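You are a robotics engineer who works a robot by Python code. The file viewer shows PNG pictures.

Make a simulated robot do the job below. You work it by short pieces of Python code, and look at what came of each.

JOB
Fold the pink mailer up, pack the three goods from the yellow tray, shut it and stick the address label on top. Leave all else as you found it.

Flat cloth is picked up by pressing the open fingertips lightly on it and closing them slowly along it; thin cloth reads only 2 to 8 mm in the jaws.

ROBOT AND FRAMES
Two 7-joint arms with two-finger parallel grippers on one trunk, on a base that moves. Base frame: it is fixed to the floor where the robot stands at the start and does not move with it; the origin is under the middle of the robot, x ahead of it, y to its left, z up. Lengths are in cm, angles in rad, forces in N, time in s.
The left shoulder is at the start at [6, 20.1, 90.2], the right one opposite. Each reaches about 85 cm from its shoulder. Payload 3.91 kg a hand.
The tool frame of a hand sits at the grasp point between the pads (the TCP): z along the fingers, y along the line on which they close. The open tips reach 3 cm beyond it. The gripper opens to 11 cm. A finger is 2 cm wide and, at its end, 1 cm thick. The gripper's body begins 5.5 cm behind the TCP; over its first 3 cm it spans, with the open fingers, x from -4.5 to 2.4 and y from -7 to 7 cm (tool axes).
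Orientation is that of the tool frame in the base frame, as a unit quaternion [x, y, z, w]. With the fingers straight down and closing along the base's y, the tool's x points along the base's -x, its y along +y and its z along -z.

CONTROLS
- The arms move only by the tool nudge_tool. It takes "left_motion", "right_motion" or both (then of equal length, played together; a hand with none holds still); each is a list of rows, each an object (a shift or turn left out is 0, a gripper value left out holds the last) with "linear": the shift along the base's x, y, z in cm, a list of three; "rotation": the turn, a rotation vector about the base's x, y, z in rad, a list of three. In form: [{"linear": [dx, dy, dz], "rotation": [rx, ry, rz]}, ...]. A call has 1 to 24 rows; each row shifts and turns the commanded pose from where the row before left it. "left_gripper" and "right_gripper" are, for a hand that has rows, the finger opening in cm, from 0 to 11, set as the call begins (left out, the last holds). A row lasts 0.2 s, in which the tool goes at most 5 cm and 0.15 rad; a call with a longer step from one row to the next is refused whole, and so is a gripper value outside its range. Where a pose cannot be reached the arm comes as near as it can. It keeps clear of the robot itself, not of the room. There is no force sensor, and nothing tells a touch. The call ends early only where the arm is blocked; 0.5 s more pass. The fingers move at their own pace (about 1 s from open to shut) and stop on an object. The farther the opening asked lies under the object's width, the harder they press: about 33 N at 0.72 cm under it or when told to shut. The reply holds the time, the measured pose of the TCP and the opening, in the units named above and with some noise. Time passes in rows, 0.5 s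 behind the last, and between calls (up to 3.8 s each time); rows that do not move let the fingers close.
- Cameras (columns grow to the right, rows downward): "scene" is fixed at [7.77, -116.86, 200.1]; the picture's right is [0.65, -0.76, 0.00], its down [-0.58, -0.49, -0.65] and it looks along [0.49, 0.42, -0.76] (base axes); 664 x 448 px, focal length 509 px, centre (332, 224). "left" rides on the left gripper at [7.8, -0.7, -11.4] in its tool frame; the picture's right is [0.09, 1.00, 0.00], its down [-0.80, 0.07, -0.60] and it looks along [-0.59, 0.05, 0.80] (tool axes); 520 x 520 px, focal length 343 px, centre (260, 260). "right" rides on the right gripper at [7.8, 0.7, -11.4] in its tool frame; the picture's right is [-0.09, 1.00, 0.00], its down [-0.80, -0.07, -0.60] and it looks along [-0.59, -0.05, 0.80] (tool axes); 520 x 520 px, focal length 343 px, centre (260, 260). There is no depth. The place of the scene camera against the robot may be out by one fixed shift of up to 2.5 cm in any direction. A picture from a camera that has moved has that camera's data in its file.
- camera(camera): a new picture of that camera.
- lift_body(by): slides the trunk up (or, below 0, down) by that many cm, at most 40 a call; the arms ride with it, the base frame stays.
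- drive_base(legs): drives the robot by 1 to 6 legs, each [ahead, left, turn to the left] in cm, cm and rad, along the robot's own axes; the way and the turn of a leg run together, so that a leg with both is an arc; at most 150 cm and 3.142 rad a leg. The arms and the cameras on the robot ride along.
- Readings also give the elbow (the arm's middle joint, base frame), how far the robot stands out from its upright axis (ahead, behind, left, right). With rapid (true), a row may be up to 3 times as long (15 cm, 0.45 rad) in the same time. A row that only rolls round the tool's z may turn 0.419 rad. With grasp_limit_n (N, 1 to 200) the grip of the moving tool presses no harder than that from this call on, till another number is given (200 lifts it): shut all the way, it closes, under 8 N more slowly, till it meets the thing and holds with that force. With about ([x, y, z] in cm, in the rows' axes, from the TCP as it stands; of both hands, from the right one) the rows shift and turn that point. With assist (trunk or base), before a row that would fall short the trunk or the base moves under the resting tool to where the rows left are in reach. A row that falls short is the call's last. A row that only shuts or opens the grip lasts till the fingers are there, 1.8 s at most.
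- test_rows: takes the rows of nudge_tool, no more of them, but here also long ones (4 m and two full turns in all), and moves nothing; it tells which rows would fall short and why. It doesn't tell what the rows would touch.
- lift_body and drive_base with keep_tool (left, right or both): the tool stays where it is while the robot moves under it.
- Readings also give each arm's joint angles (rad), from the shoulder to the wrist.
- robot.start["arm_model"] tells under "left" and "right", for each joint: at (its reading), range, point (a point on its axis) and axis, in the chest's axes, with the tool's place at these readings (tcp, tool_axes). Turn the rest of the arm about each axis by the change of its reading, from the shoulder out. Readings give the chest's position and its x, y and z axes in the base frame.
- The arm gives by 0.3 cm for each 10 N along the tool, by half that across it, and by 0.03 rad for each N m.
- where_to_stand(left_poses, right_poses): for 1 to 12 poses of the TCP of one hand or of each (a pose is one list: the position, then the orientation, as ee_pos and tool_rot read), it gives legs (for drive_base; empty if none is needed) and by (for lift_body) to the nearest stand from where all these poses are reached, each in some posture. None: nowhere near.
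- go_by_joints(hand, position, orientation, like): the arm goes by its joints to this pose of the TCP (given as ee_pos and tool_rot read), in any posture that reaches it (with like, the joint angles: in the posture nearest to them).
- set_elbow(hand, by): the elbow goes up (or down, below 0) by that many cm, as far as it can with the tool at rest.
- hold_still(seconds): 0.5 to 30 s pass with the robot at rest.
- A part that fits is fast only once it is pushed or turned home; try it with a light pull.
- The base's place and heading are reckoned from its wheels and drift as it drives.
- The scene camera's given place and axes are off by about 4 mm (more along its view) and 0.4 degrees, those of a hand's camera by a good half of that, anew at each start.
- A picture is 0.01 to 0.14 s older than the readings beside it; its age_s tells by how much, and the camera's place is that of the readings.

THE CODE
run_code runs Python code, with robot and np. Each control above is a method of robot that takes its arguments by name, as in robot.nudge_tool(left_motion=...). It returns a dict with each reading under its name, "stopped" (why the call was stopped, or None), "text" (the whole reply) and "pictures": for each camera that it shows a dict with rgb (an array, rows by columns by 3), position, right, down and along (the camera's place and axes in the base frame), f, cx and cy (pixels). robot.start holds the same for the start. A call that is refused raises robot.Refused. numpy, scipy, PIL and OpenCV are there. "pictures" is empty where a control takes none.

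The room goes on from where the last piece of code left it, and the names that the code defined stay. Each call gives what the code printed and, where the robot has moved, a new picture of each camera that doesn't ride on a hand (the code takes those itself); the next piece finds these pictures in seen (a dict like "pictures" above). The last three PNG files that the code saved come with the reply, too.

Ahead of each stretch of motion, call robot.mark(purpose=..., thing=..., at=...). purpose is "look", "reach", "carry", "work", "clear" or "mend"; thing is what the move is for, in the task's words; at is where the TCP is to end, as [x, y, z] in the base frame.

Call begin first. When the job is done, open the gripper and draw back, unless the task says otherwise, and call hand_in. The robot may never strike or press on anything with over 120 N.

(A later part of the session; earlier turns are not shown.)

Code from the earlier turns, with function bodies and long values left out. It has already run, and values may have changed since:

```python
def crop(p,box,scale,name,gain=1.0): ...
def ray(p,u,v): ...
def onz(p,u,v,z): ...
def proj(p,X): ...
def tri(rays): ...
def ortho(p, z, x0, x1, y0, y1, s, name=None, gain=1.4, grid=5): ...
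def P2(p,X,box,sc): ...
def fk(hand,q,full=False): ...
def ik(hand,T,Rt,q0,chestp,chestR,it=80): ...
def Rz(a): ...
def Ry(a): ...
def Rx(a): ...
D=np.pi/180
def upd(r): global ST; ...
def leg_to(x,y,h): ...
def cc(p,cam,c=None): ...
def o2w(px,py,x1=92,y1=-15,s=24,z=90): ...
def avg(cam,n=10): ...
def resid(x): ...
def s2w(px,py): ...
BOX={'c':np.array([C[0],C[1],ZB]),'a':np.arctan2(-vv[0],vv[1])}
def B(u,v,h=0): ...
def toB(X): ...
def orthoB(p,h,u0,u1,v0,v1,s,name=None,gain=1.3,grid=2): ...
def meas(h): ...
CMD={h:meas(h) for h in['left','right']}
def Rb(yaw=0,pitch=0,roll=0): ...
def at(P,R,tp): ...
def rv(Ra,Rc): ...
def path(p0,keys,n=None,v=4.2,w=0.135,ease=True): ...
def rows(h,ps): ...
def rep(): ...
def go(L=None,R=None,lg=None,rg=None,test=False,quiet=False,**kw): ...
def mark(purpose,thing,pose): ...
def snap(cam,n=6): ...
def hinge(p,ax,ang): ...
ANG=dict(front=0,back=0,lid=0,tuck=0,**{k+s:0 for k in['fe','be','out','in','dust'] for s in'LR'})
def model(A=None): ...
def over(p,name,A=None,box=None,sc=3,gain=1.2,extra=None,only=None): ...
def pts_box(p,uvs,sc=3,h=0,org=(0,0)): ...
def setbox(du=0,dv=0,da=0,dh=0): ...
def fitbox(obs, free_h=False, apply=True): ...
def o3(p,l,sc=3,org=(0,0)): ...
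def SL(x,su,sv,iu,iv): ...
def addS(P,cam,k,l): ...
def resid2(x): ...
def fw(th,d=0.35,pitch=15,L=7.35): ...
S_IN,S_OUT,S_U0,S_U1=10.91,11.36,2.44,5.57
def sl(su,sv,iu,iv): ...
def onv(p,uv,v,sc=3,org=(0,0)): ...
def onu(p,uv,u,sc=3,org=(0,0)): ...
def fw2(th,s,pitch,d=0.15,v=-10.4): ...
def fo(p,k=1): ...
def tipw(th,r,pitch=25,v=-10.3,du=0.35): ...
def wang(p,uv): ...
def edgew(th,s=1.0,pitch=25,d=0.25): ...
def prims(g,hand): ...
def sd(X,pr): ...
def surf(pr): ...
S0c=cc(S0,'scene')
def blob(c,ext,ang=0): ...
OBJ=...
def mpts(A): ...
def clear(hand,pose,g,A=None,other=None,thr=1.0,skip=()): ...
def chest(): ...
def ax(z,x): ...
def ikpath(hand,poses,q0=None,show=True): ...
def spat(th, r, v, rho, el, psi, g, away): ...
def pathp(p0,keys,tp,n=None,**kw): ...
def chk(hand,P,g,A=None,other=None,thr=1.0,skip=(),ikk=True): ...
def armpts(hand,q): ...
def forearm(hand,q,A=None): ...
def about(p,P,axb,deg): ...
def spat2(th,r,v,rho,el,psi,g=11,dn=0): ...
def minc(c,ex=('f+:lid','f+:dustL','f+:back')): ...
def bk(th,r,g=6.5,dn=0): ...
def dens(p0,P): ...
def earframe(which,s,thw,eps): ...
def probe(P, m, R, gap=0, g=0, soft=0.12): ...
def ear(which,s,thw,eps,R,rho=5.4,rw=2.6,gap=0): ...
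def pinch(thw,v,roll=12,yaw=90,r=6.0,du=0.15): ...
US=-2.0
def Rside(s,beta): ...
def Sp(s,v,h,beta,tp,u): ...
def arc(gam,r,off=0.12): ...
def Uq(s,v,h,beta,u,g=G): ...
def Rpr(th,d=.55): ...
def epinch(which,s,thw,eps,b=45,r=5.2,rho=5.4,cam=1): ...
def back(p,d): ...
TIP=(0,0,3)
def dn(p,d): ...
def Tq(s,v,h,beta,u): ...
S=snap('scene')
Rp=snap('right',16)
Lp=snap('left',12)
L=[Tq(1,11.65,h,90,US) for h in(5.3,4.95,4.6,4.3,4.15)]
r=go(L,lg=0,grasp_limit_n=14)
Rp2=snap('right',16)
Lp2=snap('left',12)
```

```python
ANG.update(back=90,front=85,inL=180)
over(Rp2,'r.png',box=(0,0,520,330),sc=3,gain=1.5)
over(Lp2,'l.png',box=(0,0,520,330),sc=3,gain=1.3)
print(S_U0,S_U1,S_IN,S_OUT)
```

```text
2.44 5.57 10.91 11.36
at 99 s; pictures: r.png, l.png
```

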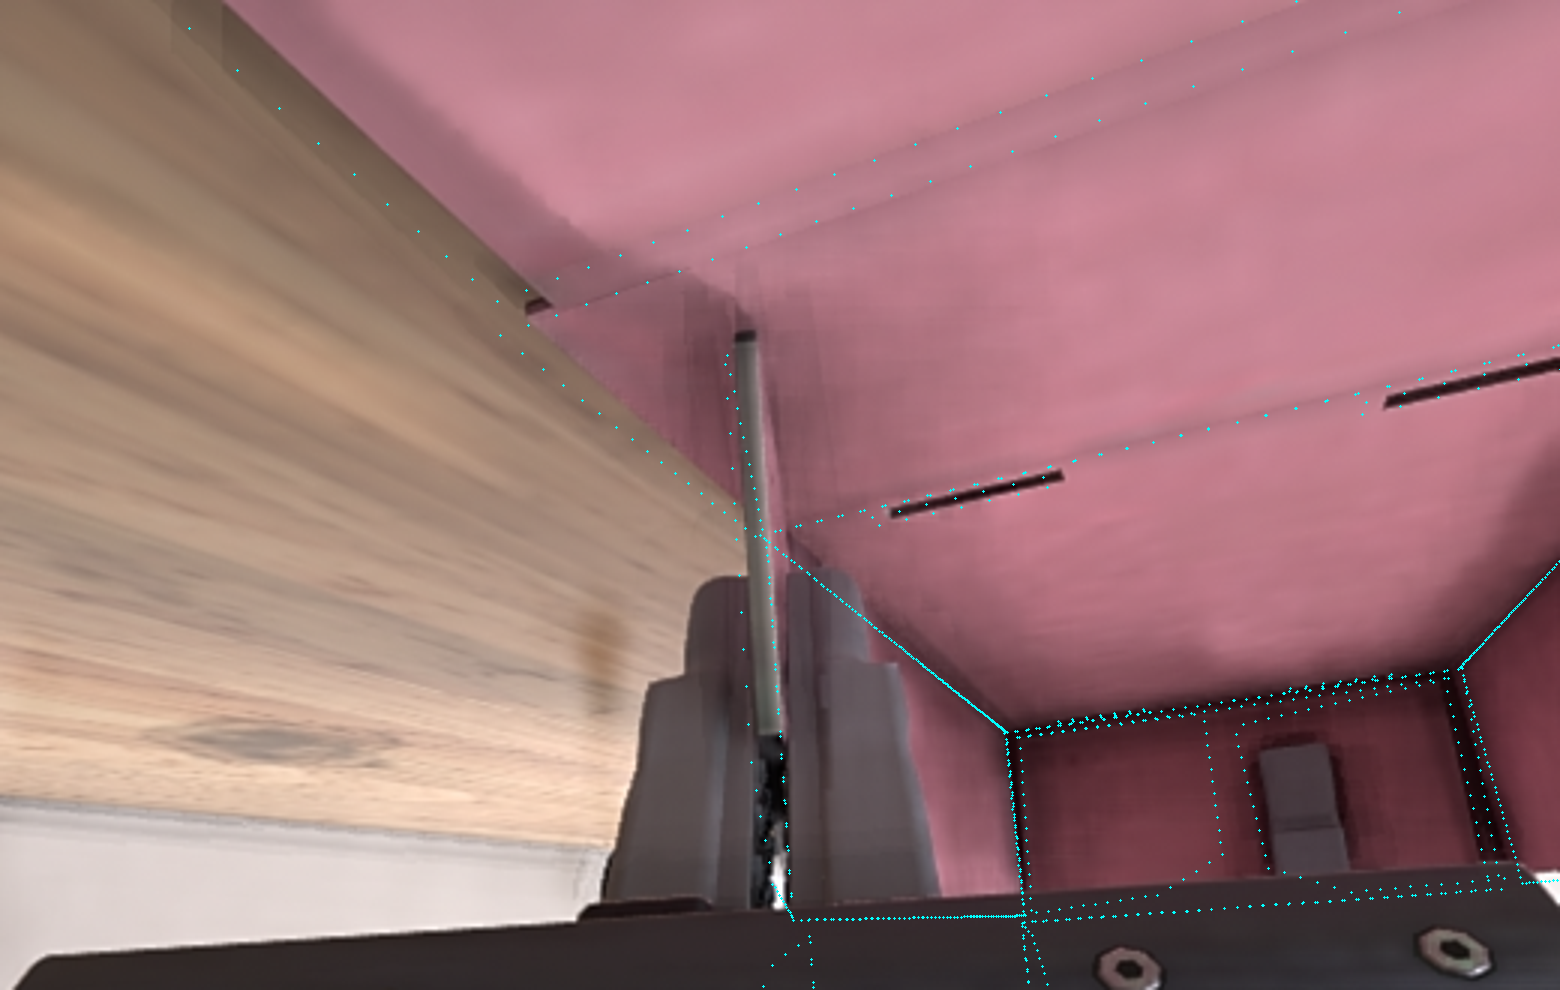

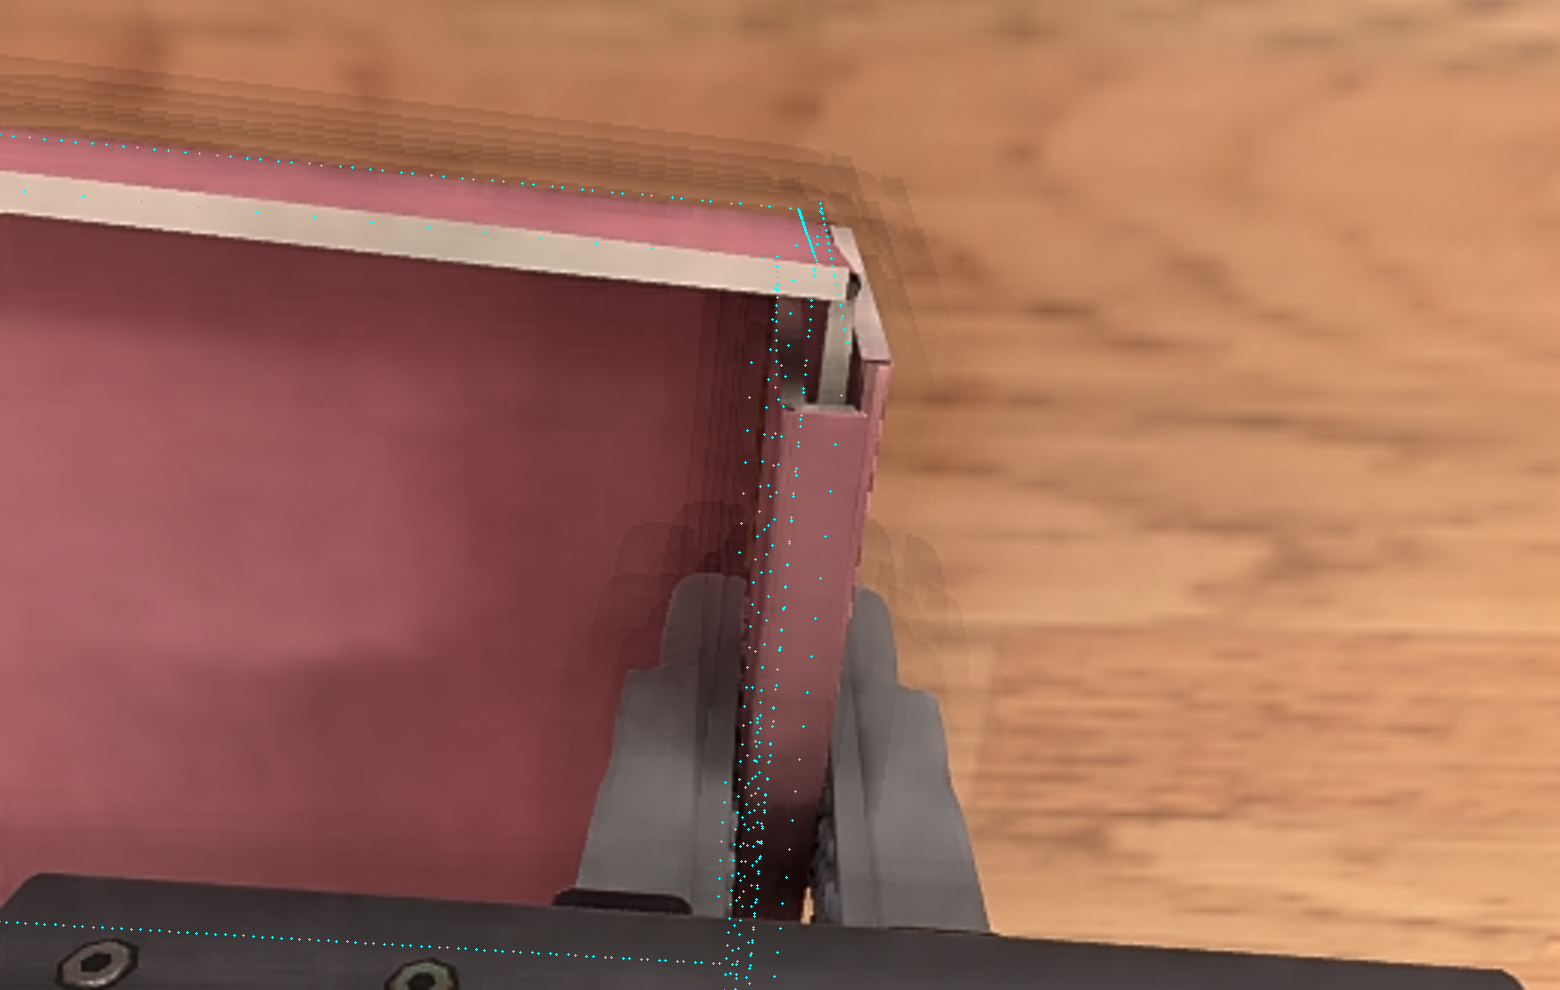

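```python
obs=o3(Rp2,[((890,509),sl(1,-1,1,1)),((893,519),sl(1,-1,1,0)),((1060,469),sl(1,-1,0,1)),((1064,480),sl(1,-1,0,0)),((1384,396),sl(-1,-1,0,1)),((1387,409),sl(-1,-1,0,0)),((526,316),(7.75,-19.15,0))])+o3(Lp2,[((848,228),(-7.75,11.87,-.1))])
fitbox(obs);ANG.update(front=87.5,back=89)
rep()
GE=3.2
def earB(which,thw,eps,R,rho=5.3,rw=3.0,gap=0,g=GE):
    # pad-side tip corner of the pushing finger on the ear's outer face
    o,e,d,m=earframe(which,-1,thw,eps);P=o+rw*e+rho*d
    mt=R.T@(Rz(BOX['a'])@m)
    sy=np.sign((R.T@(Rz(BOX['a'])@np.array([1. if which=='b' else -1.,0,0])))[1])
    c=np.array([-np.clip(mt[0]/.4,-1,1),sy*(g/2+0.5)-0.5*np.clip(mt[1]/.3,-1,1),3.])
    return at(B(*(P+m*(0.12+gap))),R,c)
def Re_(eh,b=45): return epinch('b',-1,90,eh,b)[1]
KB=[(25,24,4.6),(45,36,5.2),(70,45,5.4),(95,48,5.4),(120,48,5.4),(135,48,5.4),(146,48,5.4)]
PB=[earB('b',88,e_,Re_(eh),rho) for e_,eh,rho in KB]
for p,k in zip(PB,KB): print(k,toB(p[0]).round(1),toB(p[0]+p[1]@TIP).round(1),clear('right',p,GE,{'beR':k[0]},(meas('left'),.9)))
print([ (q.round(2),round(e,1)) for q,e in ikpath('right',PB)][-1])
KF=[(-8,0,6.0),(20,0,5.6),(45,0,5.4),(70,-5,5.4),(95,-10,5.4),(120,-12,5.4),(135,-14,5.4),(146,-15,5.4)]
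PF=[earB('f',87,e_,Re_(eh,42),rho) for e_,eh,rho in KF]
for p,k in zip(PF,KF): print(k,toB(p[0]).round(1),toB(p[0]+p[1]@TIP).round(1),clear('right',p,GE,{'beR':72,'feR':max(k[0],0)},(meas('left'),.9)))
print([ (q.round(2),round(e,1)) for q,e in ikpath('right',PF)])
```

```text
shift [-0.019 -0.006 -0.027  0.   ] res [-0.07  0.04  0.    0.02  0.05  0.05  0.04  0.04  0.08  0.05 -0.05  0.05
  0.03 -0.01 -0.1   0.01  0.  ]
left box [-2.41 11.55  5.09] err [-0.11 -0.05  0.94] [ 0.003 -0.008 -0.012] g 0.97 q [-0.14  0.59  0.23  1.62 -0.52  1.12  0.66]
right box [  6.07 -16.34   5.05] err [-0.24  0.01  0.05] [-0.006 -0.     0.003] g 0.24 q [ 0.46  0.73  0.51  1.43  0.11  0.89 -1.48]
(25, 24, 4.6) [  3.6 -17.    5. ] [  4.4 -15.1   2.9] {'f-:beR': 0.1}
(45, 36, 5.2) [  1.5 -16.2   4.9] [  2.7 -14.5   2.8] {'f-:beR': 0.1}
(70, 45, 5.4) [ -0.3 -14.2   4.7] [  1.2 -12.7   2.5] {'body:feR': -0.1, 'f-:beR': 0.1}
(95, 48, 5.4) [ -0.8 -11.8   4.5] [  0.8 -10.4   2.4] {'body:front': -0.1, 'body:feR': -0.3, 'f-:beR': 0.2}
(120, 48, 5.4) [-0.2 -9.6  4.5] [ 1.4 -8.1  2.4] {'body:front': -0.3, 'body:feR': 0.7, 'f-:beR': 0.2}
(135, 48, 5.4) [ 0.4 -8.1  4.4] [ 2.  -6.7  2.3] {'body:front': 0.1, 'cam:feR': 0.7, 'f-:beR': 0.2}
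(146, 48, 5.4) [ 1.  -7.2  4.4] [ 2.6 -5.8  2.3] {'body:front': 0.5, 'cam:feR': 0.0, 'f-:beR': 0.2}
(array([ 0.06,  0.51,  0.25,  1.95,  0.26,  0.13, -0.99]), np.float64(0.0))
(-8, 0, 6.0) [ -7.2 -19.5   5. ] [ -7.2 -17.3   2.9] {'f+:feR': 0.9}
(20, 0, 5.6) [ -4.4 -19.4   4.5] [ -4.4 -17.2   2.5] {'f+:feR': 0.1}
(45, 0, 5.4) [ -2.5 -18.3   4.4] [ -2.5 -16.    2.3] {'f+:feR': 0.3}
(70, -5, 5.4) [ -0.9 -16.2   4.4] [ -1.1 -13.9   2.4] {'f+:feR': 0.3, 'f-:beR': -0.3}
(95, -10, 5.4) [  0.  -13.6   4.4] [ -0.4 -11.4   2.4] {'f+:feR': 0.2, 'f-:beR': -0.6}
(120, -12, 5.4) [  0.1 -11.1   4.4] [-0.4 -9.   2.4] {'f+:feR': 0.3, 'f-:beR': -0.7, 'body:dustR': 0.9}
(135, -14, 5.4) [-0.7 -9.9  4.4] [-1.2 -7.7  2.4] {'f+:feR': 0.2, 'f-:beR': -0.2, 'car:beR': 0.4, 'body:beR': 0.9}
(146, -15, 5.4) [-1.4 -9.2  4.3] [-2.  -7.   2.3] {'f+:feR': 0.2, 'f-:beR': 0.5, 'car:beR': 0.2, 'body:beR': 0.2}
[(array([ 0.77,  0.56,  0.65,  1.73,  0.16,  1.08, -1.86]), np.float64(0.0)), (array([ 0.71,  0.63,  0.63,  1.63,  0.13,  1.1 , -1.83]), np.float64(0.0)), (array([ 0.65,  0.68,  0.62,  1.57,  0.12,  1.09, -1.79]), np.float64(0.0)), (array([ 0.57,  0.75,  0.62,  1.47,  0.07,  1.15, -1.77]), np.float64(0.0)), (array([ 0.49,  0.81,  0.62,  1.4 ,  0.04,  1.21, -1.77]), np.float64(0.0)), (array([ 0.44,  0.83,  0.62,  1.4 ,  0.03,  1.19, -1.75]), np.float64(0.0)), (array([ 0.42,  0.84,  0.63,  1.42,  0.02,  1.19, -1.75]), np.float64(0.0)), (array([ 0.42,  0.83,  0.63,  1.45,  0.02,  1.18, -1.75]), np.float64(0.0))]
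at 99 s; pictures: none, as the robot has not moved
```

```python
def Rt(az,b,spin=0): return Re_(az,b)@Rz(spin*D)
print([round(np.linalg.norm(rv(Rt(0,34,s),Rside(-1,34))),2) for s in(90,-90)])
OT=(meas('left'),.9)
KB=[(22,23,47,4.6),(45,28,51,5.0),(70,32,55,5.2),(95,33,56,5.2),(120,33,56,5.2)]
PB=[earB('b',88,e_,Rt(eh,b),rho) for e_,eh,b,rho in KB]
for p,k,(q,e) in zip(PB,KB,ikpath('right',PB)): print(k,toB(p[0]+p[1]@TIP).round(1),q.round(2),clear('right',p,GE,{'beR':k[0]},OT))
sg=90 if np.linalg.norm(rv(Rt(0,34,90),Rside(-1,34)))<.1 else -90
KF=[(-14,8,48,.35,6.0),(5,5,46,.5,5.6),(35,2,45,.65,5.2),(65,0,45,.8,4.9),(95,0,45,.92,4.8),(120,0,45,1,5.0)]
PF=[ear('f',-1,87,e_,Rt(eh,b,sg*f),rho,2.6) for e_,eh,b,f,rho in KF]
for p,k,(q,e) in zip(PF,KF,ikpath('right',PF)): print(k,toB(p[0]+p[1]@TIP).round(1),q.round(2),round(e,1),clear('right',p,0,{'beR':59,'feR':max(k[0],0)},OT))
print(toB(OBJ['wsoap']).min(0),toB(OBJ['wsoap']).max(0))
orthoB(S0c,2.0,-12,16,-46,-24,30,'s.png')
```

```text
[np.float64(0.0), np.float64(3.14)]
(22, 23, 47, 4.6) [  4.7 -15.2   2.9] [ 0.48  0.64  0.5   1.56  0.13  0.79 -1.44] {'f-:beR': 0.1}
(45, 28, 51, 5.0) [  2.7 -14.7   2.6] [ 0.42  0.55  0.44  1.69  0.1   0.69 -1.31] {'f-:beR': 0.1}
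(70, 32, 55, 5.2) [  1.1 -13.2   2.5] [ 0.3   0.49  0.36  1.77  0.04  0.62 -1.14] {'f-:beR': 0.2}
(95, 33, 56, 5.2) [  0.8 -10.9   2.5] [ 0.21  0.49  0.32  1.79  0.    0.58 -1.03] {'f-:beR': 0.2}
(120, 33, 56, 5.2) [ 1.1 -8.6  2.5] [ 0.13  0.51  0.3   1.79 -0.02  0.55 -0.96] {'f-:beR': 0.2}
(-14, 8, 48, 0.35, 6.0) [-10.7 -17.3   2.2] [ 0.69  0.36  0.48  1.95  0.28  0.91 -1.34] 0.0 {}
(5, 5, 46, 0.5, 5.6) [ -8.8 -16.9   2.5] [ 0.62  0.42  0.44  1.86  0.29  0.97 -1.13] 0.0 {'f+:feR': 0.8, 'f-:feR': 0.2}
(35, 2, 45, 0.65, 5.2) [ -5.8 -16.1   2.3] [ 0.53  0.52  0.4   1.73  0.28  1.03 -0.88] 0.0 {'f+:feR': 0.2, 'f-:feR': 0.1}
(65, 0, 45, 0.8, 4.9) [ -4.  -14.5   1.8] [ 0.44  0.58  0.34  1.66  0.28  1.04 -0.64] 0.0 {'f+:feR': 0.2, 'f-:feR': 0.6, 'f-:outR': 1.0}
(95, 0, 45, 0.92, 4.8) [ -2.9 -11.9   2. ] [ 0.35  0.6   0.31  1.64  0.31  1.01 -0.42] 0.0 {'f+:feR': 0.2, 'f-:feR': 0.8}
(120, 0, 45, 1, 5.0) [-2.4 -9.8  2. ] [ 0.28  0.62  0.28  1.64  0.33  0.98 -0.27] 0.0 {'f+:feR': 0.3, 'f-:feR': 0.7}
[ -0.33807374 -40.19447565  -0.31      ] [ 10.11720091 -32.42009349   3.09      ]
at 99 s; pictures: s.png
```

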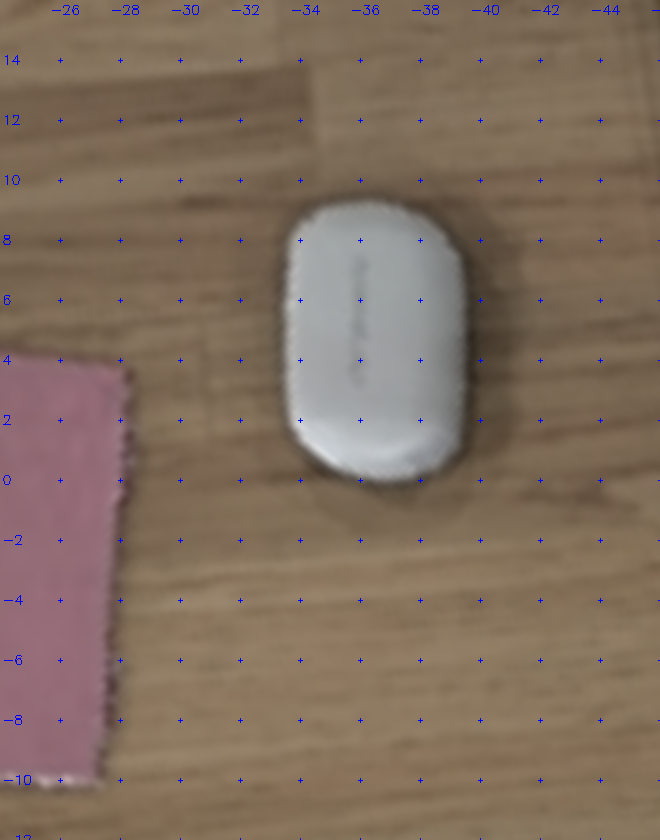

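```python
def T_(u,v,h,R): return at(B(u,v,h),R,TIP)
R1_=[CMD['right'],PB[0]]+pathp(PB[0],PB[1:],TIP,n=6)
R1_+=pathp(R1_[-1],[T_(.6,-11.5,2.7,Rt(29,55,6)),T_(-0.4,-14.6,3,Rt(24,53,13)),T_(-2.4,-17.6,3.2,Rt(18,51,19))],TIP,n=4)
R2_=pathp(R1_[-1],[T_(-6,-20.6,3,Rt(13,50,25)),T_(-9.6,-20.3,2.6,Rt(10,49,30)),PF[0]]+PF[1:],TIP,n=12)
for p in R1_+R2_: print(toB(p[0]+p[1]@TIP).round(1),end=' ')
print(len(R1_),len(R2_))
chk('right',R1_,GE,{'beR':59},OT,skip=('beR',));chk('right',R2_[:5],[3,1.5,0],{'beR':59},OT)
mark('work','right back ear of the mailer',R1_[-5])
go([CMD['left']],R1_,lg=0,rg=GE,grasp_limit_n=200)
ANG.update(beR=59)
S=snap('scene');Rp=snap('right')
over(S,'s.png',box=(200,100,430,340),sc=5,gain=1.5)
over(Rp,'r.png',box=(0,0,520,330),sc=2,gain=1.3)
```

```text
[  7.  -14.3   2.9] [  4.7 -15.2   2.9] [  3.8 -15.1   2.8] [  2.6 -14.7   2.6] [  1.3 -13.6   2.5] [  0.8 -11.5   2.5] [ 0.8 -9.6  2.5] [ 1.1 -8.6  2.5] [  0.8 -10.6   2.6] [ -0.1 -13.9   2.9] [ -1.4 -16.4   3.1] [ -2.4 -17.6   3.2] [ -4.  -19.5   3.1] [ -7.4 -20.8   2.9] [-10.2 -19.    2.4] [-10.5 -17.2   2.3] [ -9.1 -17.    2.5] [ -7.4 -16.5   2.5] [ -5.7 -16.    2.3] [ -4.6 -15.2   2. ] [ -3.8 -14.1   1.9] [ -3.  -12.3   2. ] [ -2.6 -10.7   2. ] [-2.4 -9.8  2. ] 12 12
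11 0.0 [ 0.52  0.46  0.42  1.74  0.2   0.85 -1.26] {}
1 0.0 [ 0.68  0.39  0.45  1.82  0.24  0.96 -1.35] {'f+:feR': 0.8}
4 0.0 [ 0.62  0.41  0.44  1.87  0.29  0.97 -1.16] {'f+:feR': 0.6, 'f-:feR': 0.0}
t 101.8 chest [16.3, -35.2, 103.15]
left box [-2.4  11.56  5.08] err [-0.11 -0.03  0.93] [-0.001 -0.006 -0.008] g 0.89 q [-0.13  0.59  0.23  1.62 -0.51  1.11  0.66]
right box [ -3.23 -19.4    5.75] err [-0.24 -0.01  0.22] [ 0.004 -0.004  0.005] g 3.23 q [ 0.52  0.45  0.43  1.75  0.21  0.86 -1.28]
at 102 s; pictures: scene, s.png, r.png
```

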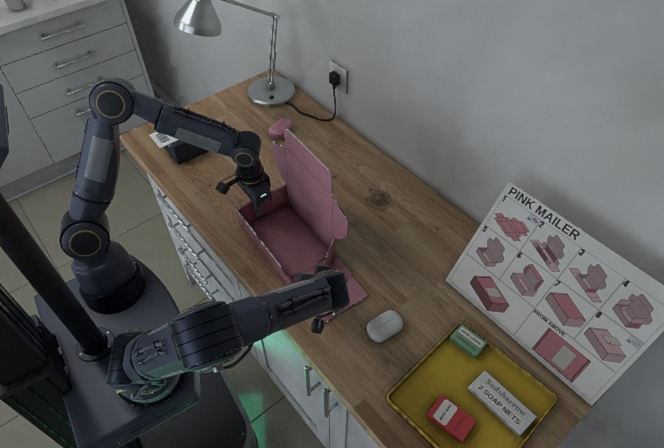

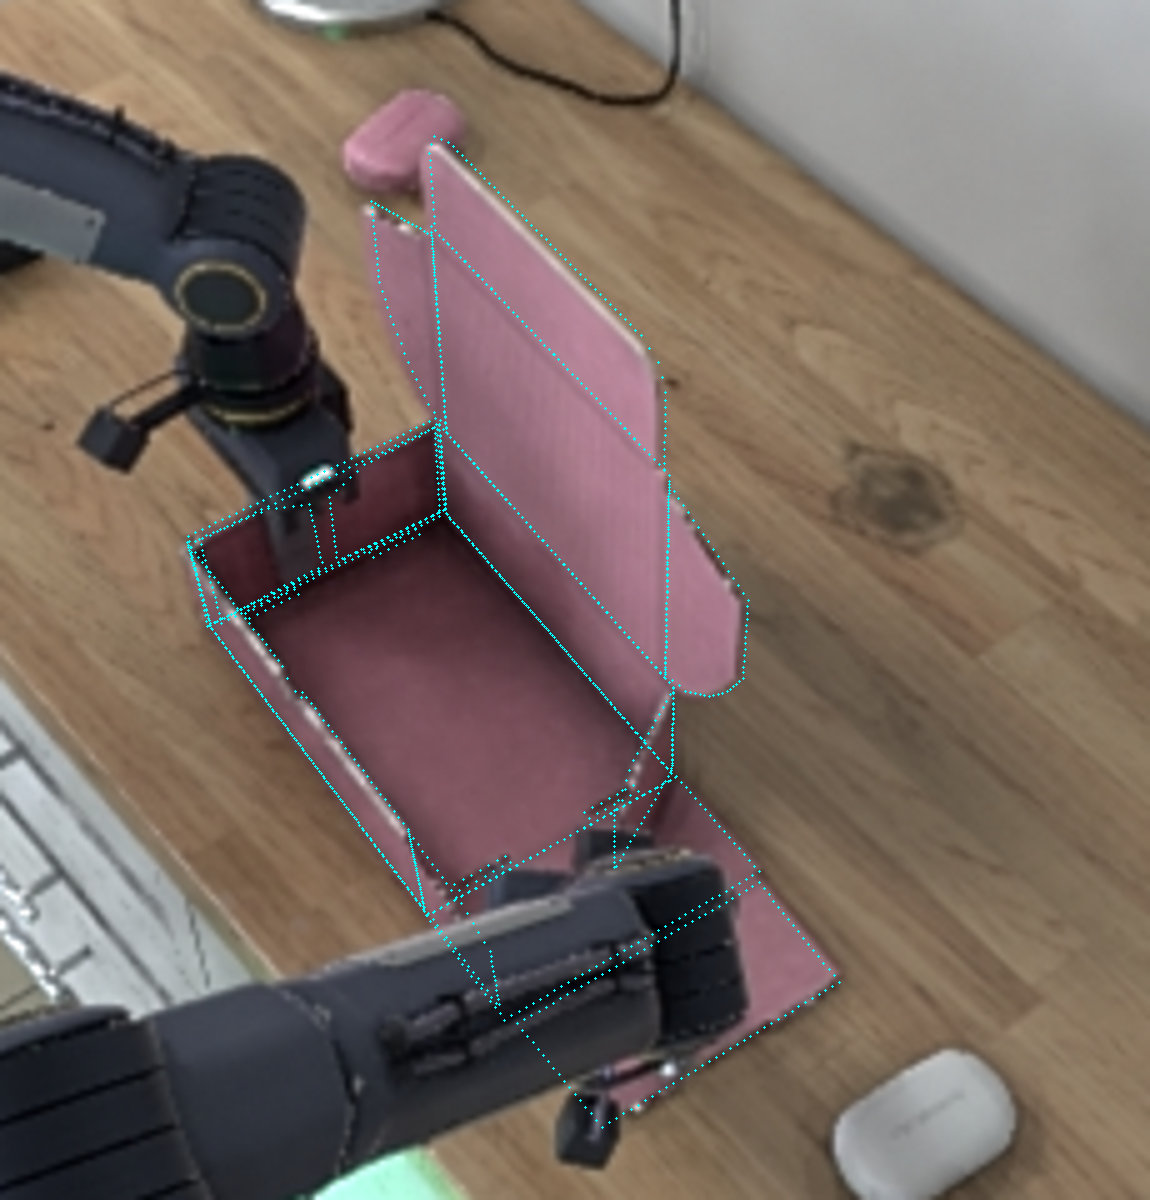

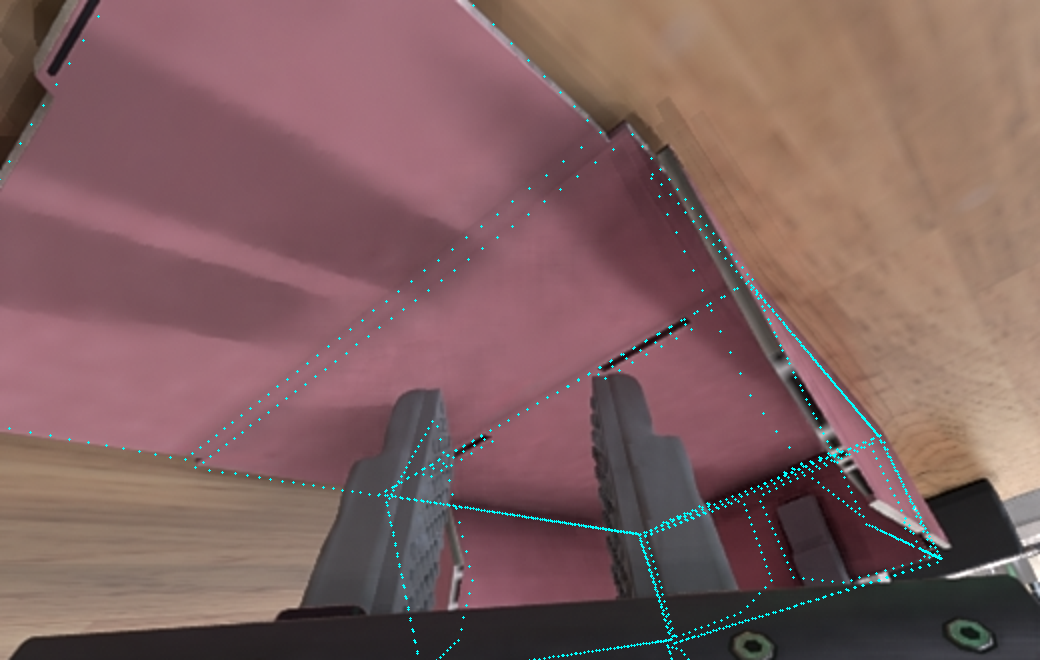

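```python
ANG.update(beR=57)
R2_=pathp(CMD['right'],[T_(-6,-21.3,3,Rt(13,50,25)),T_(-10,-20.8,2.6,Rt(10,49,30)),PF[0]]+PF[1:],TIP,n=13)
R2_+=pathp(R2_[-1],[T_(-2.6,-14,2.8,Rside(-1,44)),T_(-2.4,-18,3.6,Rside(-1,42))],TIP,n=3)
chk('right',R2_,[3,1.5,0],{'beR':57},OT,skip=('feR',))
mark('work','right front ear of the mailer',R2_[-4])
go(R=R2_,rg=0)
ANG.update(feR=57)
Rw=Sp(-1,29.2,4.9,35,TIP,US)
R3_=pathp(CMD['right'],[Rw],TIP,n=4)
pivL=B(0,11.87,-.21);Lpr=CMD['left'];Lfree=(Lpr[0]+[0,0,.93],Lpr[1])
L3_=[Lpr,(Lpr[0]+[0,0,.5],Lpr[1]),Lfree]+[about(Lfree,pivL,(1,0,0),a) for a in(-1.5,-4.2,-6.3)]
chk('right',R3_,3.5,None,OT)
S=snap('scene');Rp=snap('right')
over(S,'s.png',box=(200,100,430,340),sc=5,gain=1.5)
over(Rp,'r.png',box=(0,0,520,330),sc=2,gain=1.3)
```

```text
15 0.0 [ 0.42  0.59  0.23  1.53  0.36  1.2  -0.41] {}
t 105.5 chest [16.32, -35.21, 103.15]
left box [-2.39 11.55  5.07] err [-0.09 -0.05  0.92] [-0.001 -0.004 -0.004] g 0.89 q [-0.13  0.59  0.23  1.62 -0.51  1.12  0.66]
right box [ -2.53 -20.14   5.49] err [-0.13  0.09 -0.12] [-0.001 -0.003  0.002] g 0.0 q [ 0.42  0.58  0.23  1.54  0.37  1.19 -0.42]
3 0.0 [ 0.62  0.7   0.21  1.22  0.4   1.55 -0.54] {}
at 105 s; pictures: scene, s.png, r.png
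```

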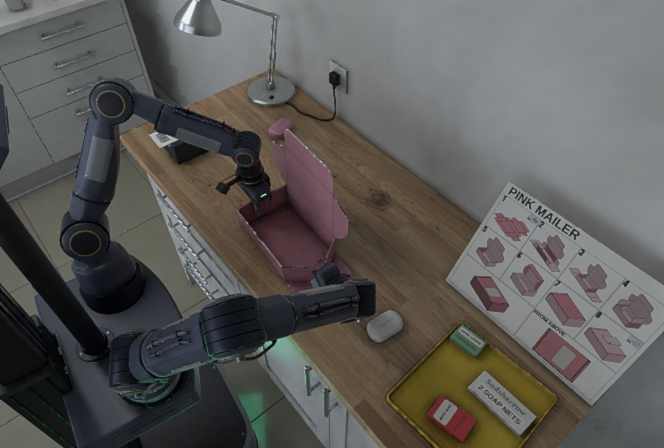

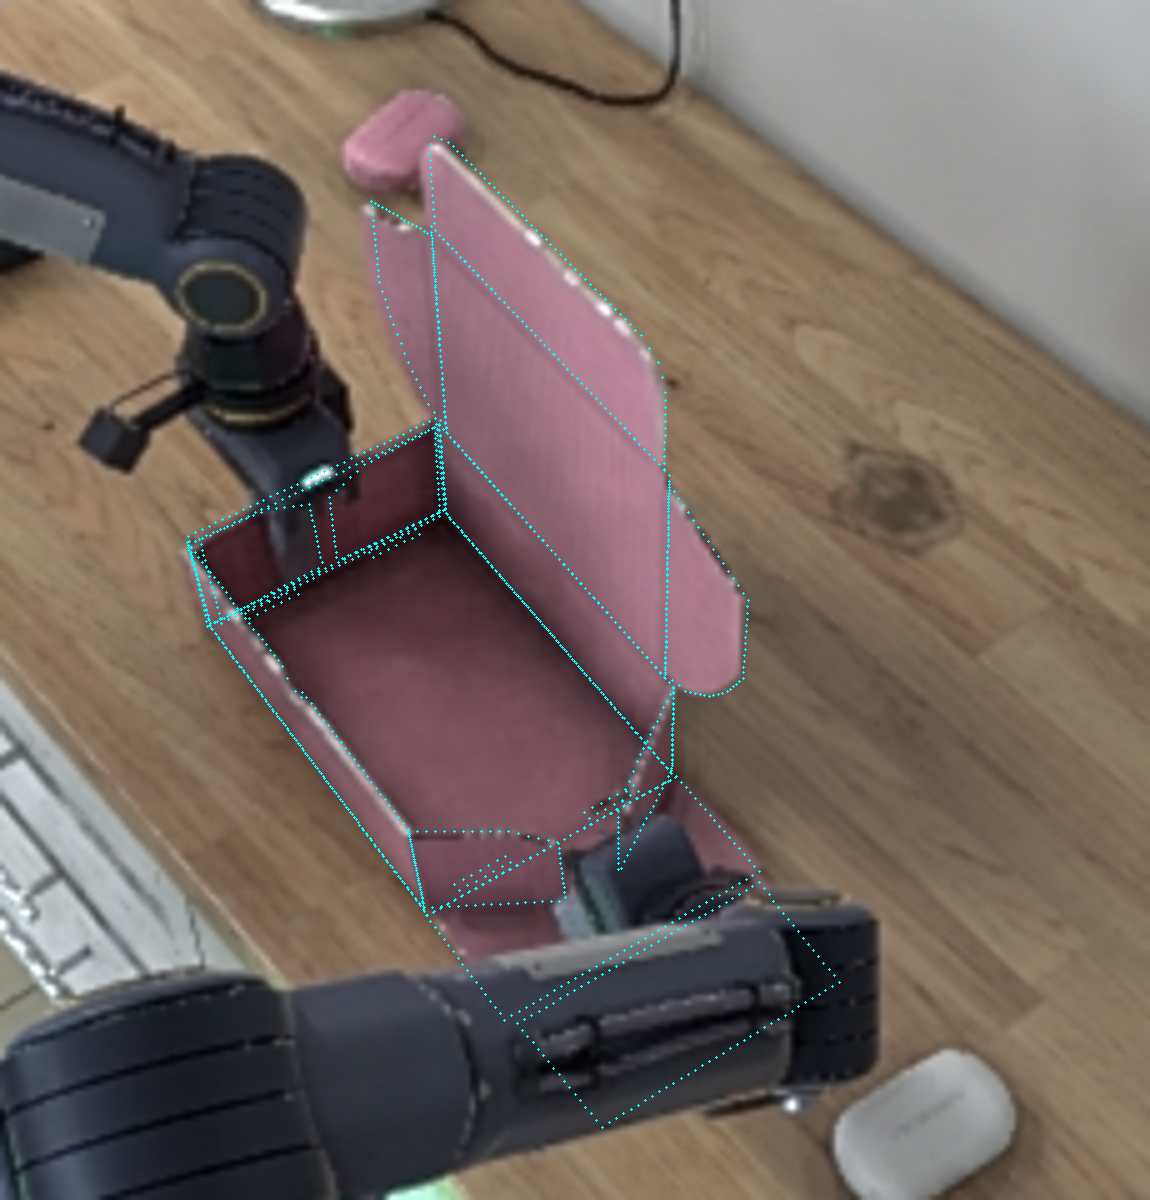

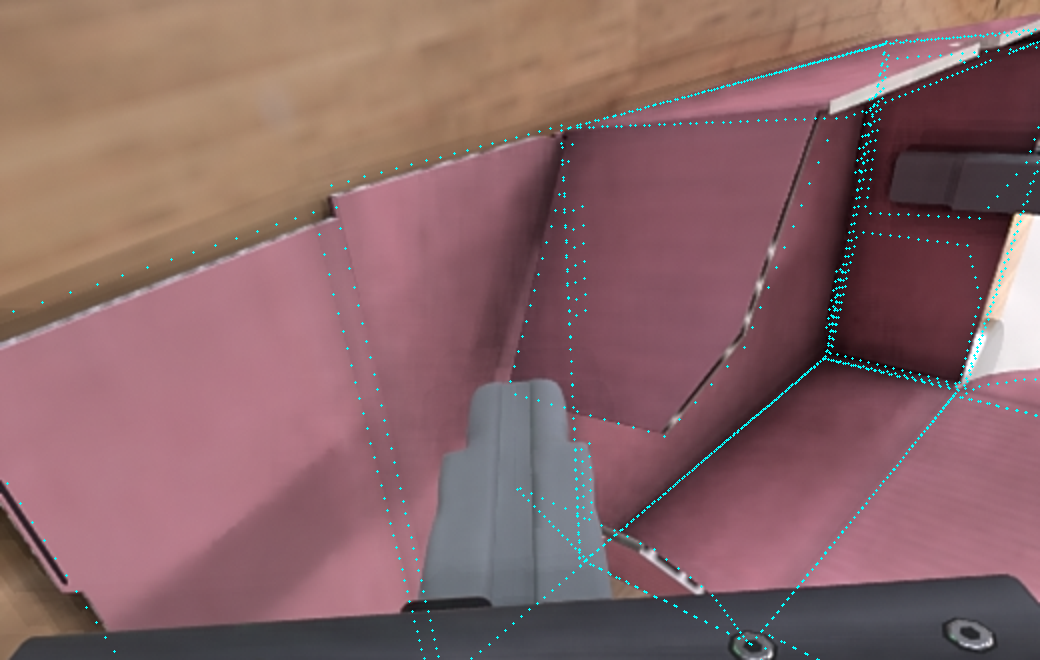

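```python
R3_=pathp(CMD['right'],[Rw],TIP,n=4)
mark('reach','right side wall of the mailer',R3_[-1])
go(L3_,R3_,lg=0,rg=3.5)
S=snap('scene');Rp=snap('right');Lp=snap('left')
over(S,'s.png',box=(200,100,430,340),sc=5,gain=1.5)
ex=[about((B(u,-26.85,0),np.eye(3)),pivL,(1,0,0),-6.3)[0] for u in(-7.1,-2,7.1)]
over(Rp,'r.png',box=(0,0,520,330),sc=2,gain=1.3,extra=ex,only=['zz'])
```

```text
t 107.7 chest [16.36, -35.33, 103.2]
left box [-2.35 12.08  5.09] err [-0.05 -0.1   0.01] [ 0.003 -0.001 -0.005] g 0.89 q [-0.05  0.55  0.26  1.65 -0.43  1.06  0.57]
right box [ -2.24 -31.68   6.53] err [-0.24 -0.03 -0.09] [ 0.005 -0.007  0.001] g 3.52 q [ 0.63  0.68  0.21  1.25  0.4   1.54 -0.56]
at 108 s; pictures: scene, s.png, r.png
```

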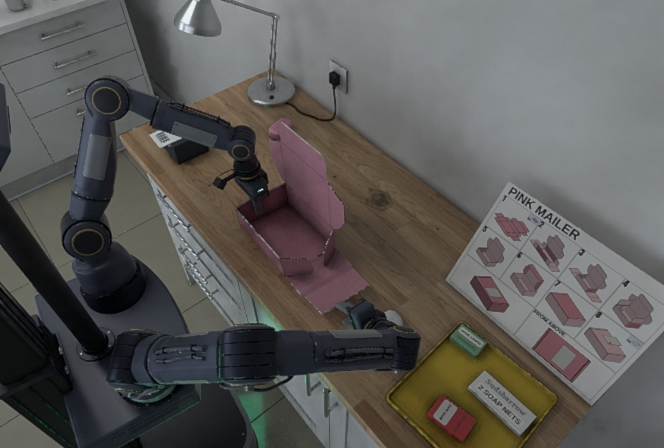

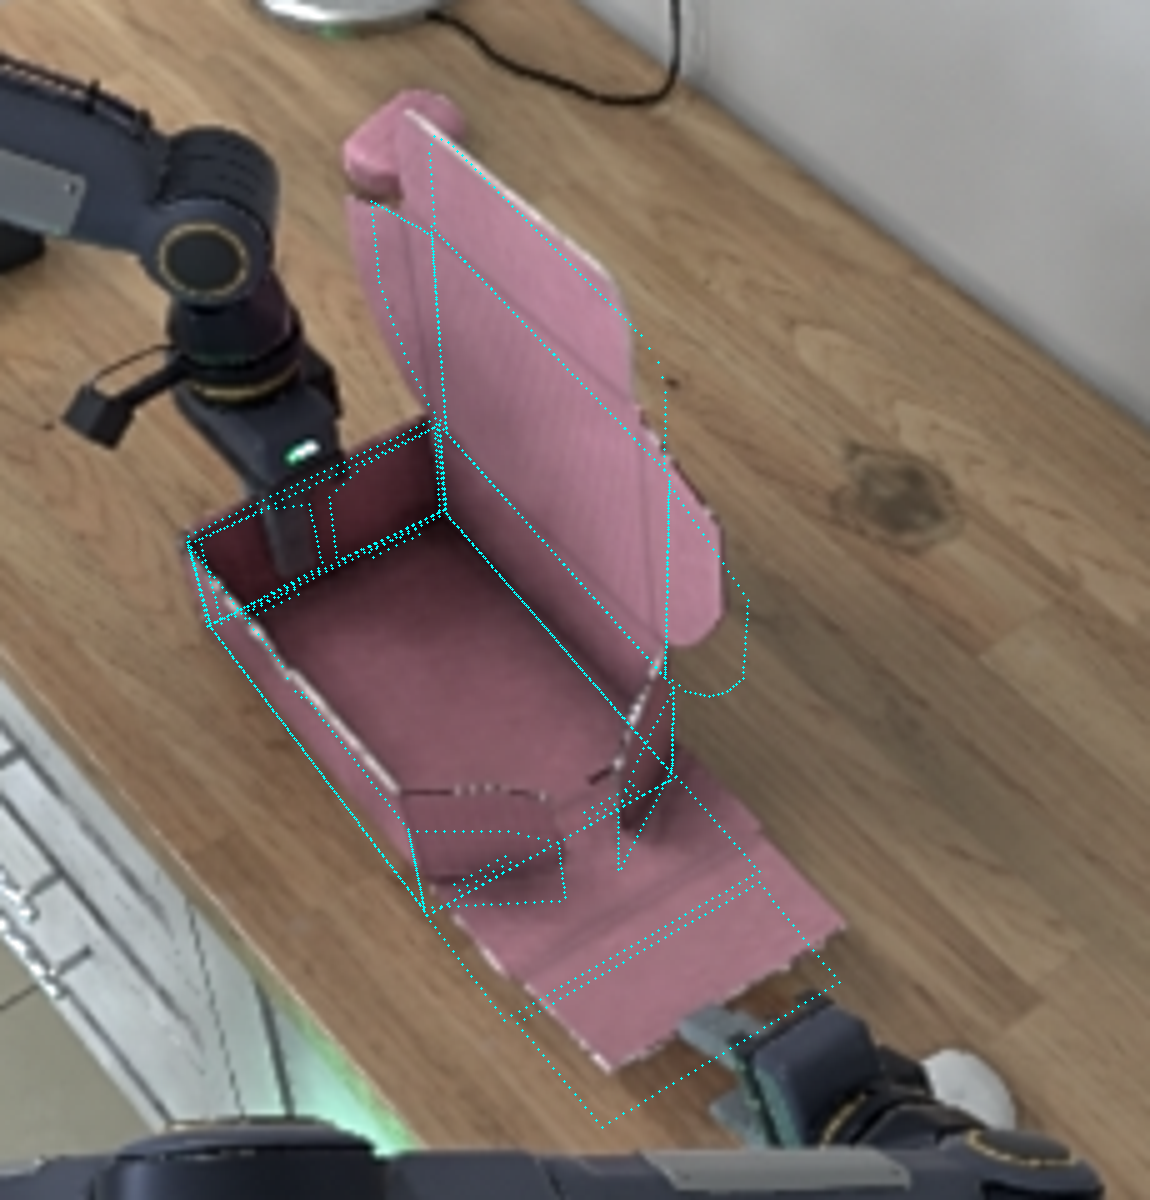

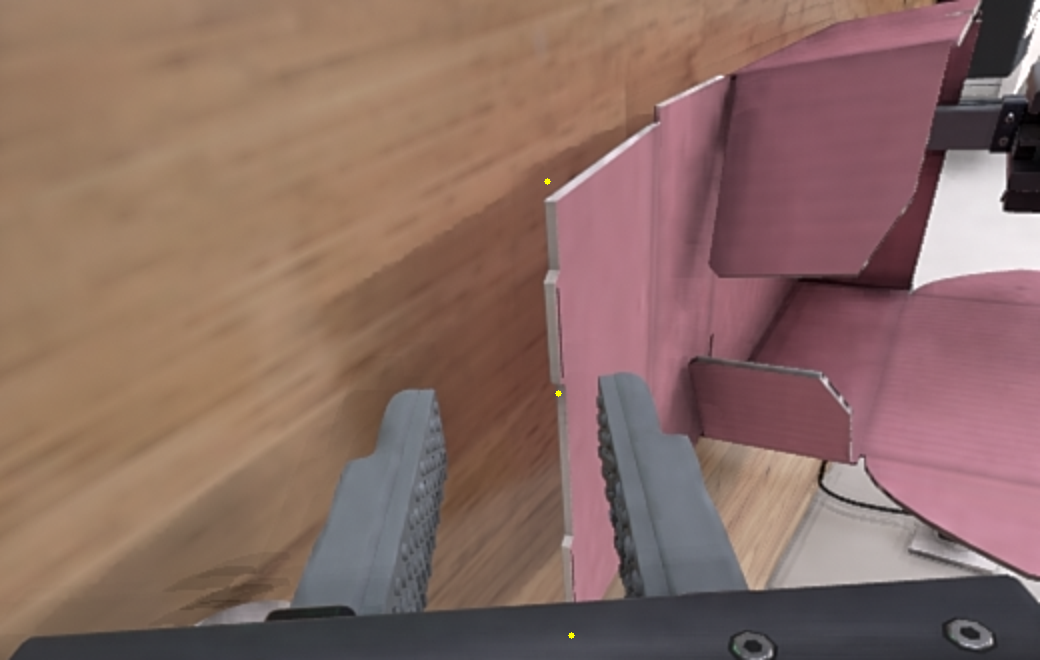

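```python
def panel(s,gam,absa,sd=4.5):
    # point on the inner wall's mid-plane, sd from its crease; gam outer wall angle, absa inner wall angle (both from flat)
    C=np.array([11.75,-.11])+7.45*np.array([np.cos(gam*D),np.sin(gam*D)])
    m=(gam+absa)/2;C=C+.55*np.array([np.cos(m*D),np.sin(m*D)])
    return C+sd*np.array([np.cos(absa*D),np.sin(absa*D)])
Rp0=Sp(-1,*panel(-1,4,35),35,TIP,US);print(panel(-1,4,35))
R=pathp(CMD['right'],[Rp0],TIP,n=4)
L=[CMD['left']]*3+[about(Lfree,pivL,(1,0,0),a) for a in(-4.2,-1.6,0)]
chk('right',R,3.5,None,OT,skip=('inR',))
mark('reach','right side wall of the mailer',R[-1])
go(L,R,quiet=True)
go(R=[Rp0],rg=0)
ANG.update(outR=4,inR=31)
S=snap('scene');Rp=snap('right');Lp=snap('left')
over(S,'s.png',box=(200,100,430,340),sc=5,gain=1.5)
over(Rp,'r.png',box=(0,0,520,330),sc=3,gain=1.3)
```

```text
[23.38648919  3.17437347]
2 0.0 [ 0.57  0.67  0.23  1.37  0.42  1.4  -0.53] {'body:wsoap': 0.9}
3 0.0 [ 0.56  0.67  0.23  1.39  0.42  1.37 -0.53] {'body:wsoap': 0.6}
t 110.3 chest [16.35, -35.33, 103.2]
left box [-2.48 11.36  5.14] err [-0.19 -0.24  0.06] [-0.004 -0.003 -0.   ] g 0.89 q [-0.14  0.58  0.22  1.63 -0.5   1.11  0.66]
right box [ -2.14 -25.67   4.95] err [-0.14  0.17  0.05] [ 0.011 -0.005  0.004] g 0.23 q [ 0.56  0.66  0.23  1.4   0.43  1.37 -0.55]
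at 110 s; pictures: scene, s.png, r.png
```

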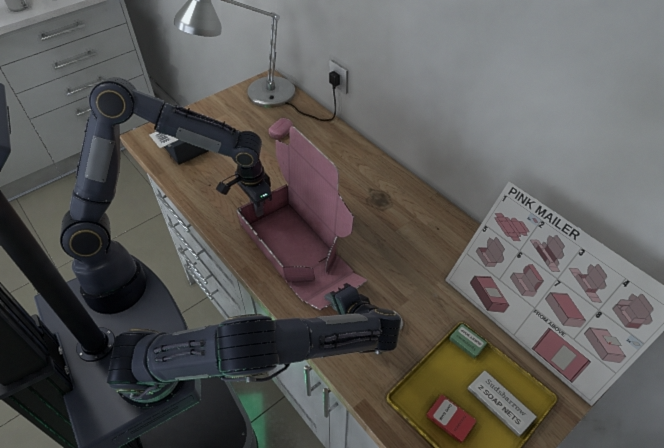

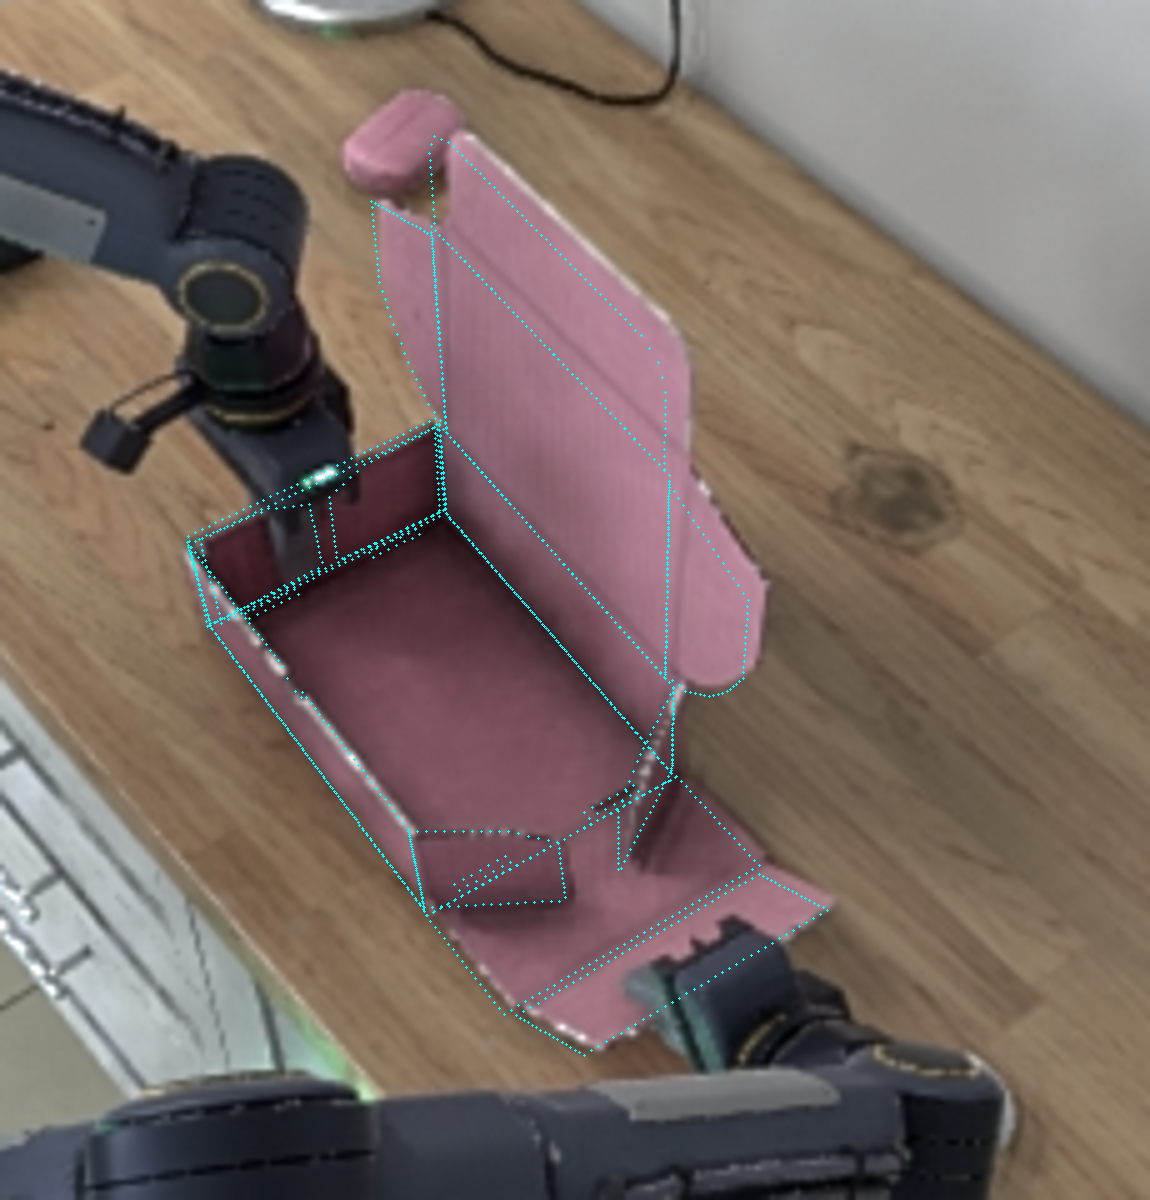

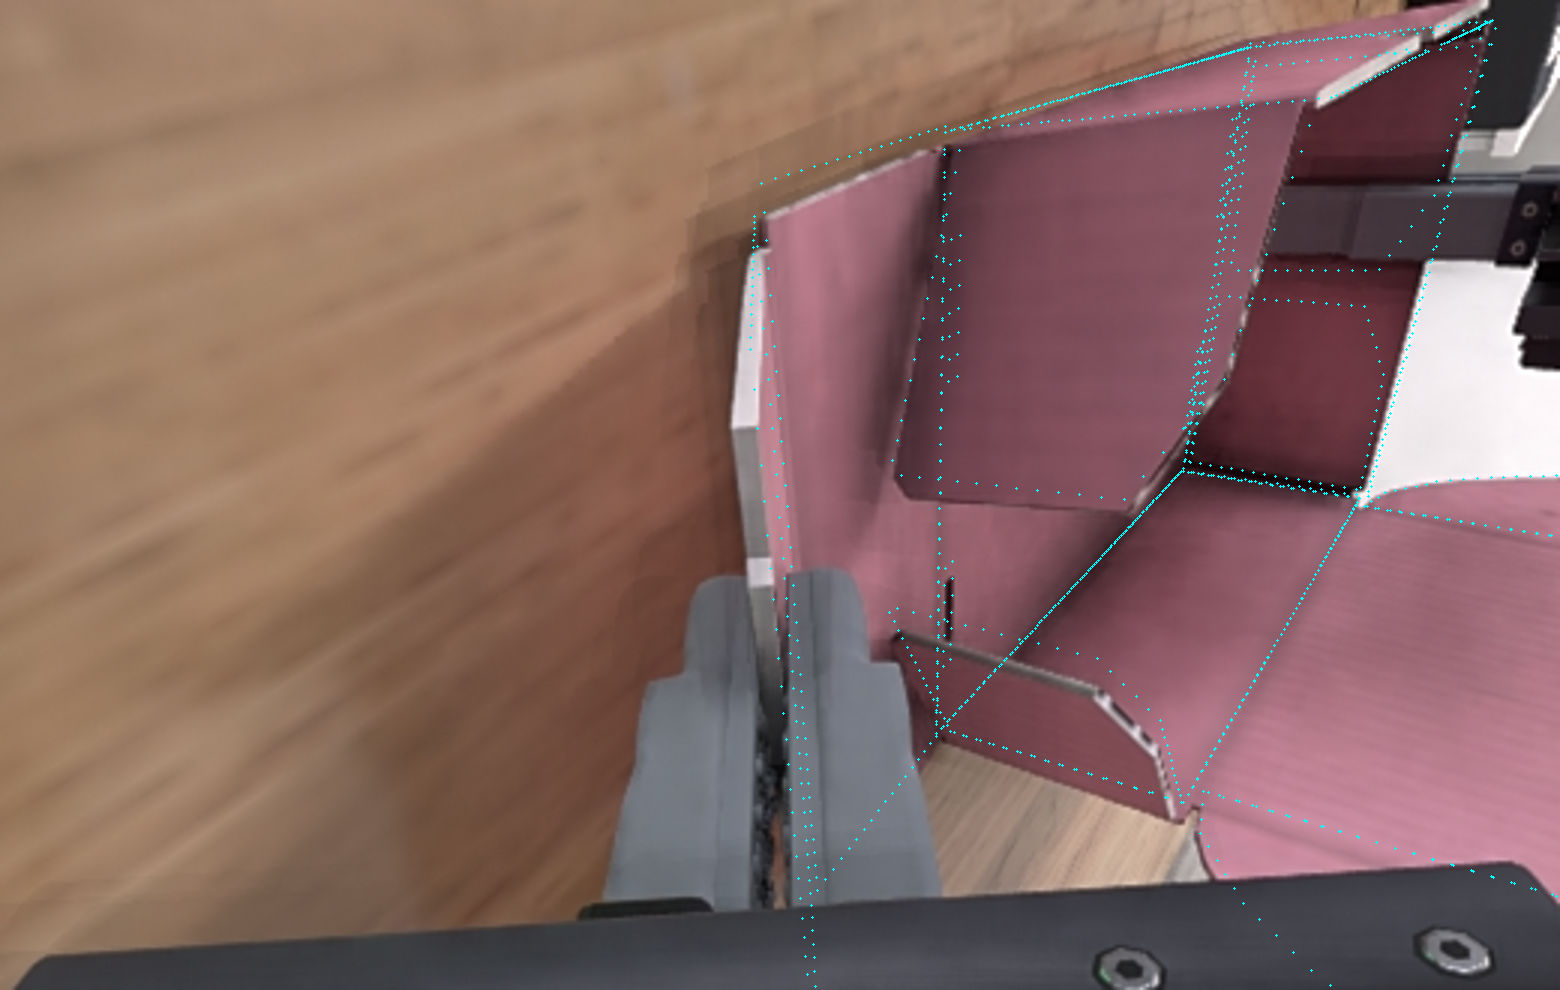

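```python
mark('clear','left side wall of the mailer',CMD['left'])
go(L=[CMD['left']],lg=3.0)
ANG.update(back=86.5)
S=snap('scene');Rp=snap('right');Lp=snap('left',10)
over(S,'s.png',box=(200,100,430,340),sc=5,gain=1.5)
over(Rp,'r.png',box=(0,0,520,330),sc=3,gain=1.3)
crop(Lp,(160,40,380,320),4,'l.png',1.6)
```

```text
t 112.3 chest [16.36, -35.32, 103.2]
left box [-2.39 11.61  5.07] err [-0.1   0.01 -0.01] [-0.004 -0.003 -0.   ] g 3.0 q [-0.14  0.58  0.22  1.63 -0.5   1.11  0.66]
right box [ -2.15 -25.9    4.95] err [-0.15 -0.06  0.05] [ 0.01  -0.01   0.004] g 0.24 q [ 0.57  0.67  0.23  1.4   0.42  1.38 -0.55]
at 112 s; pictures: scene, s.png, r.png, l.png
```

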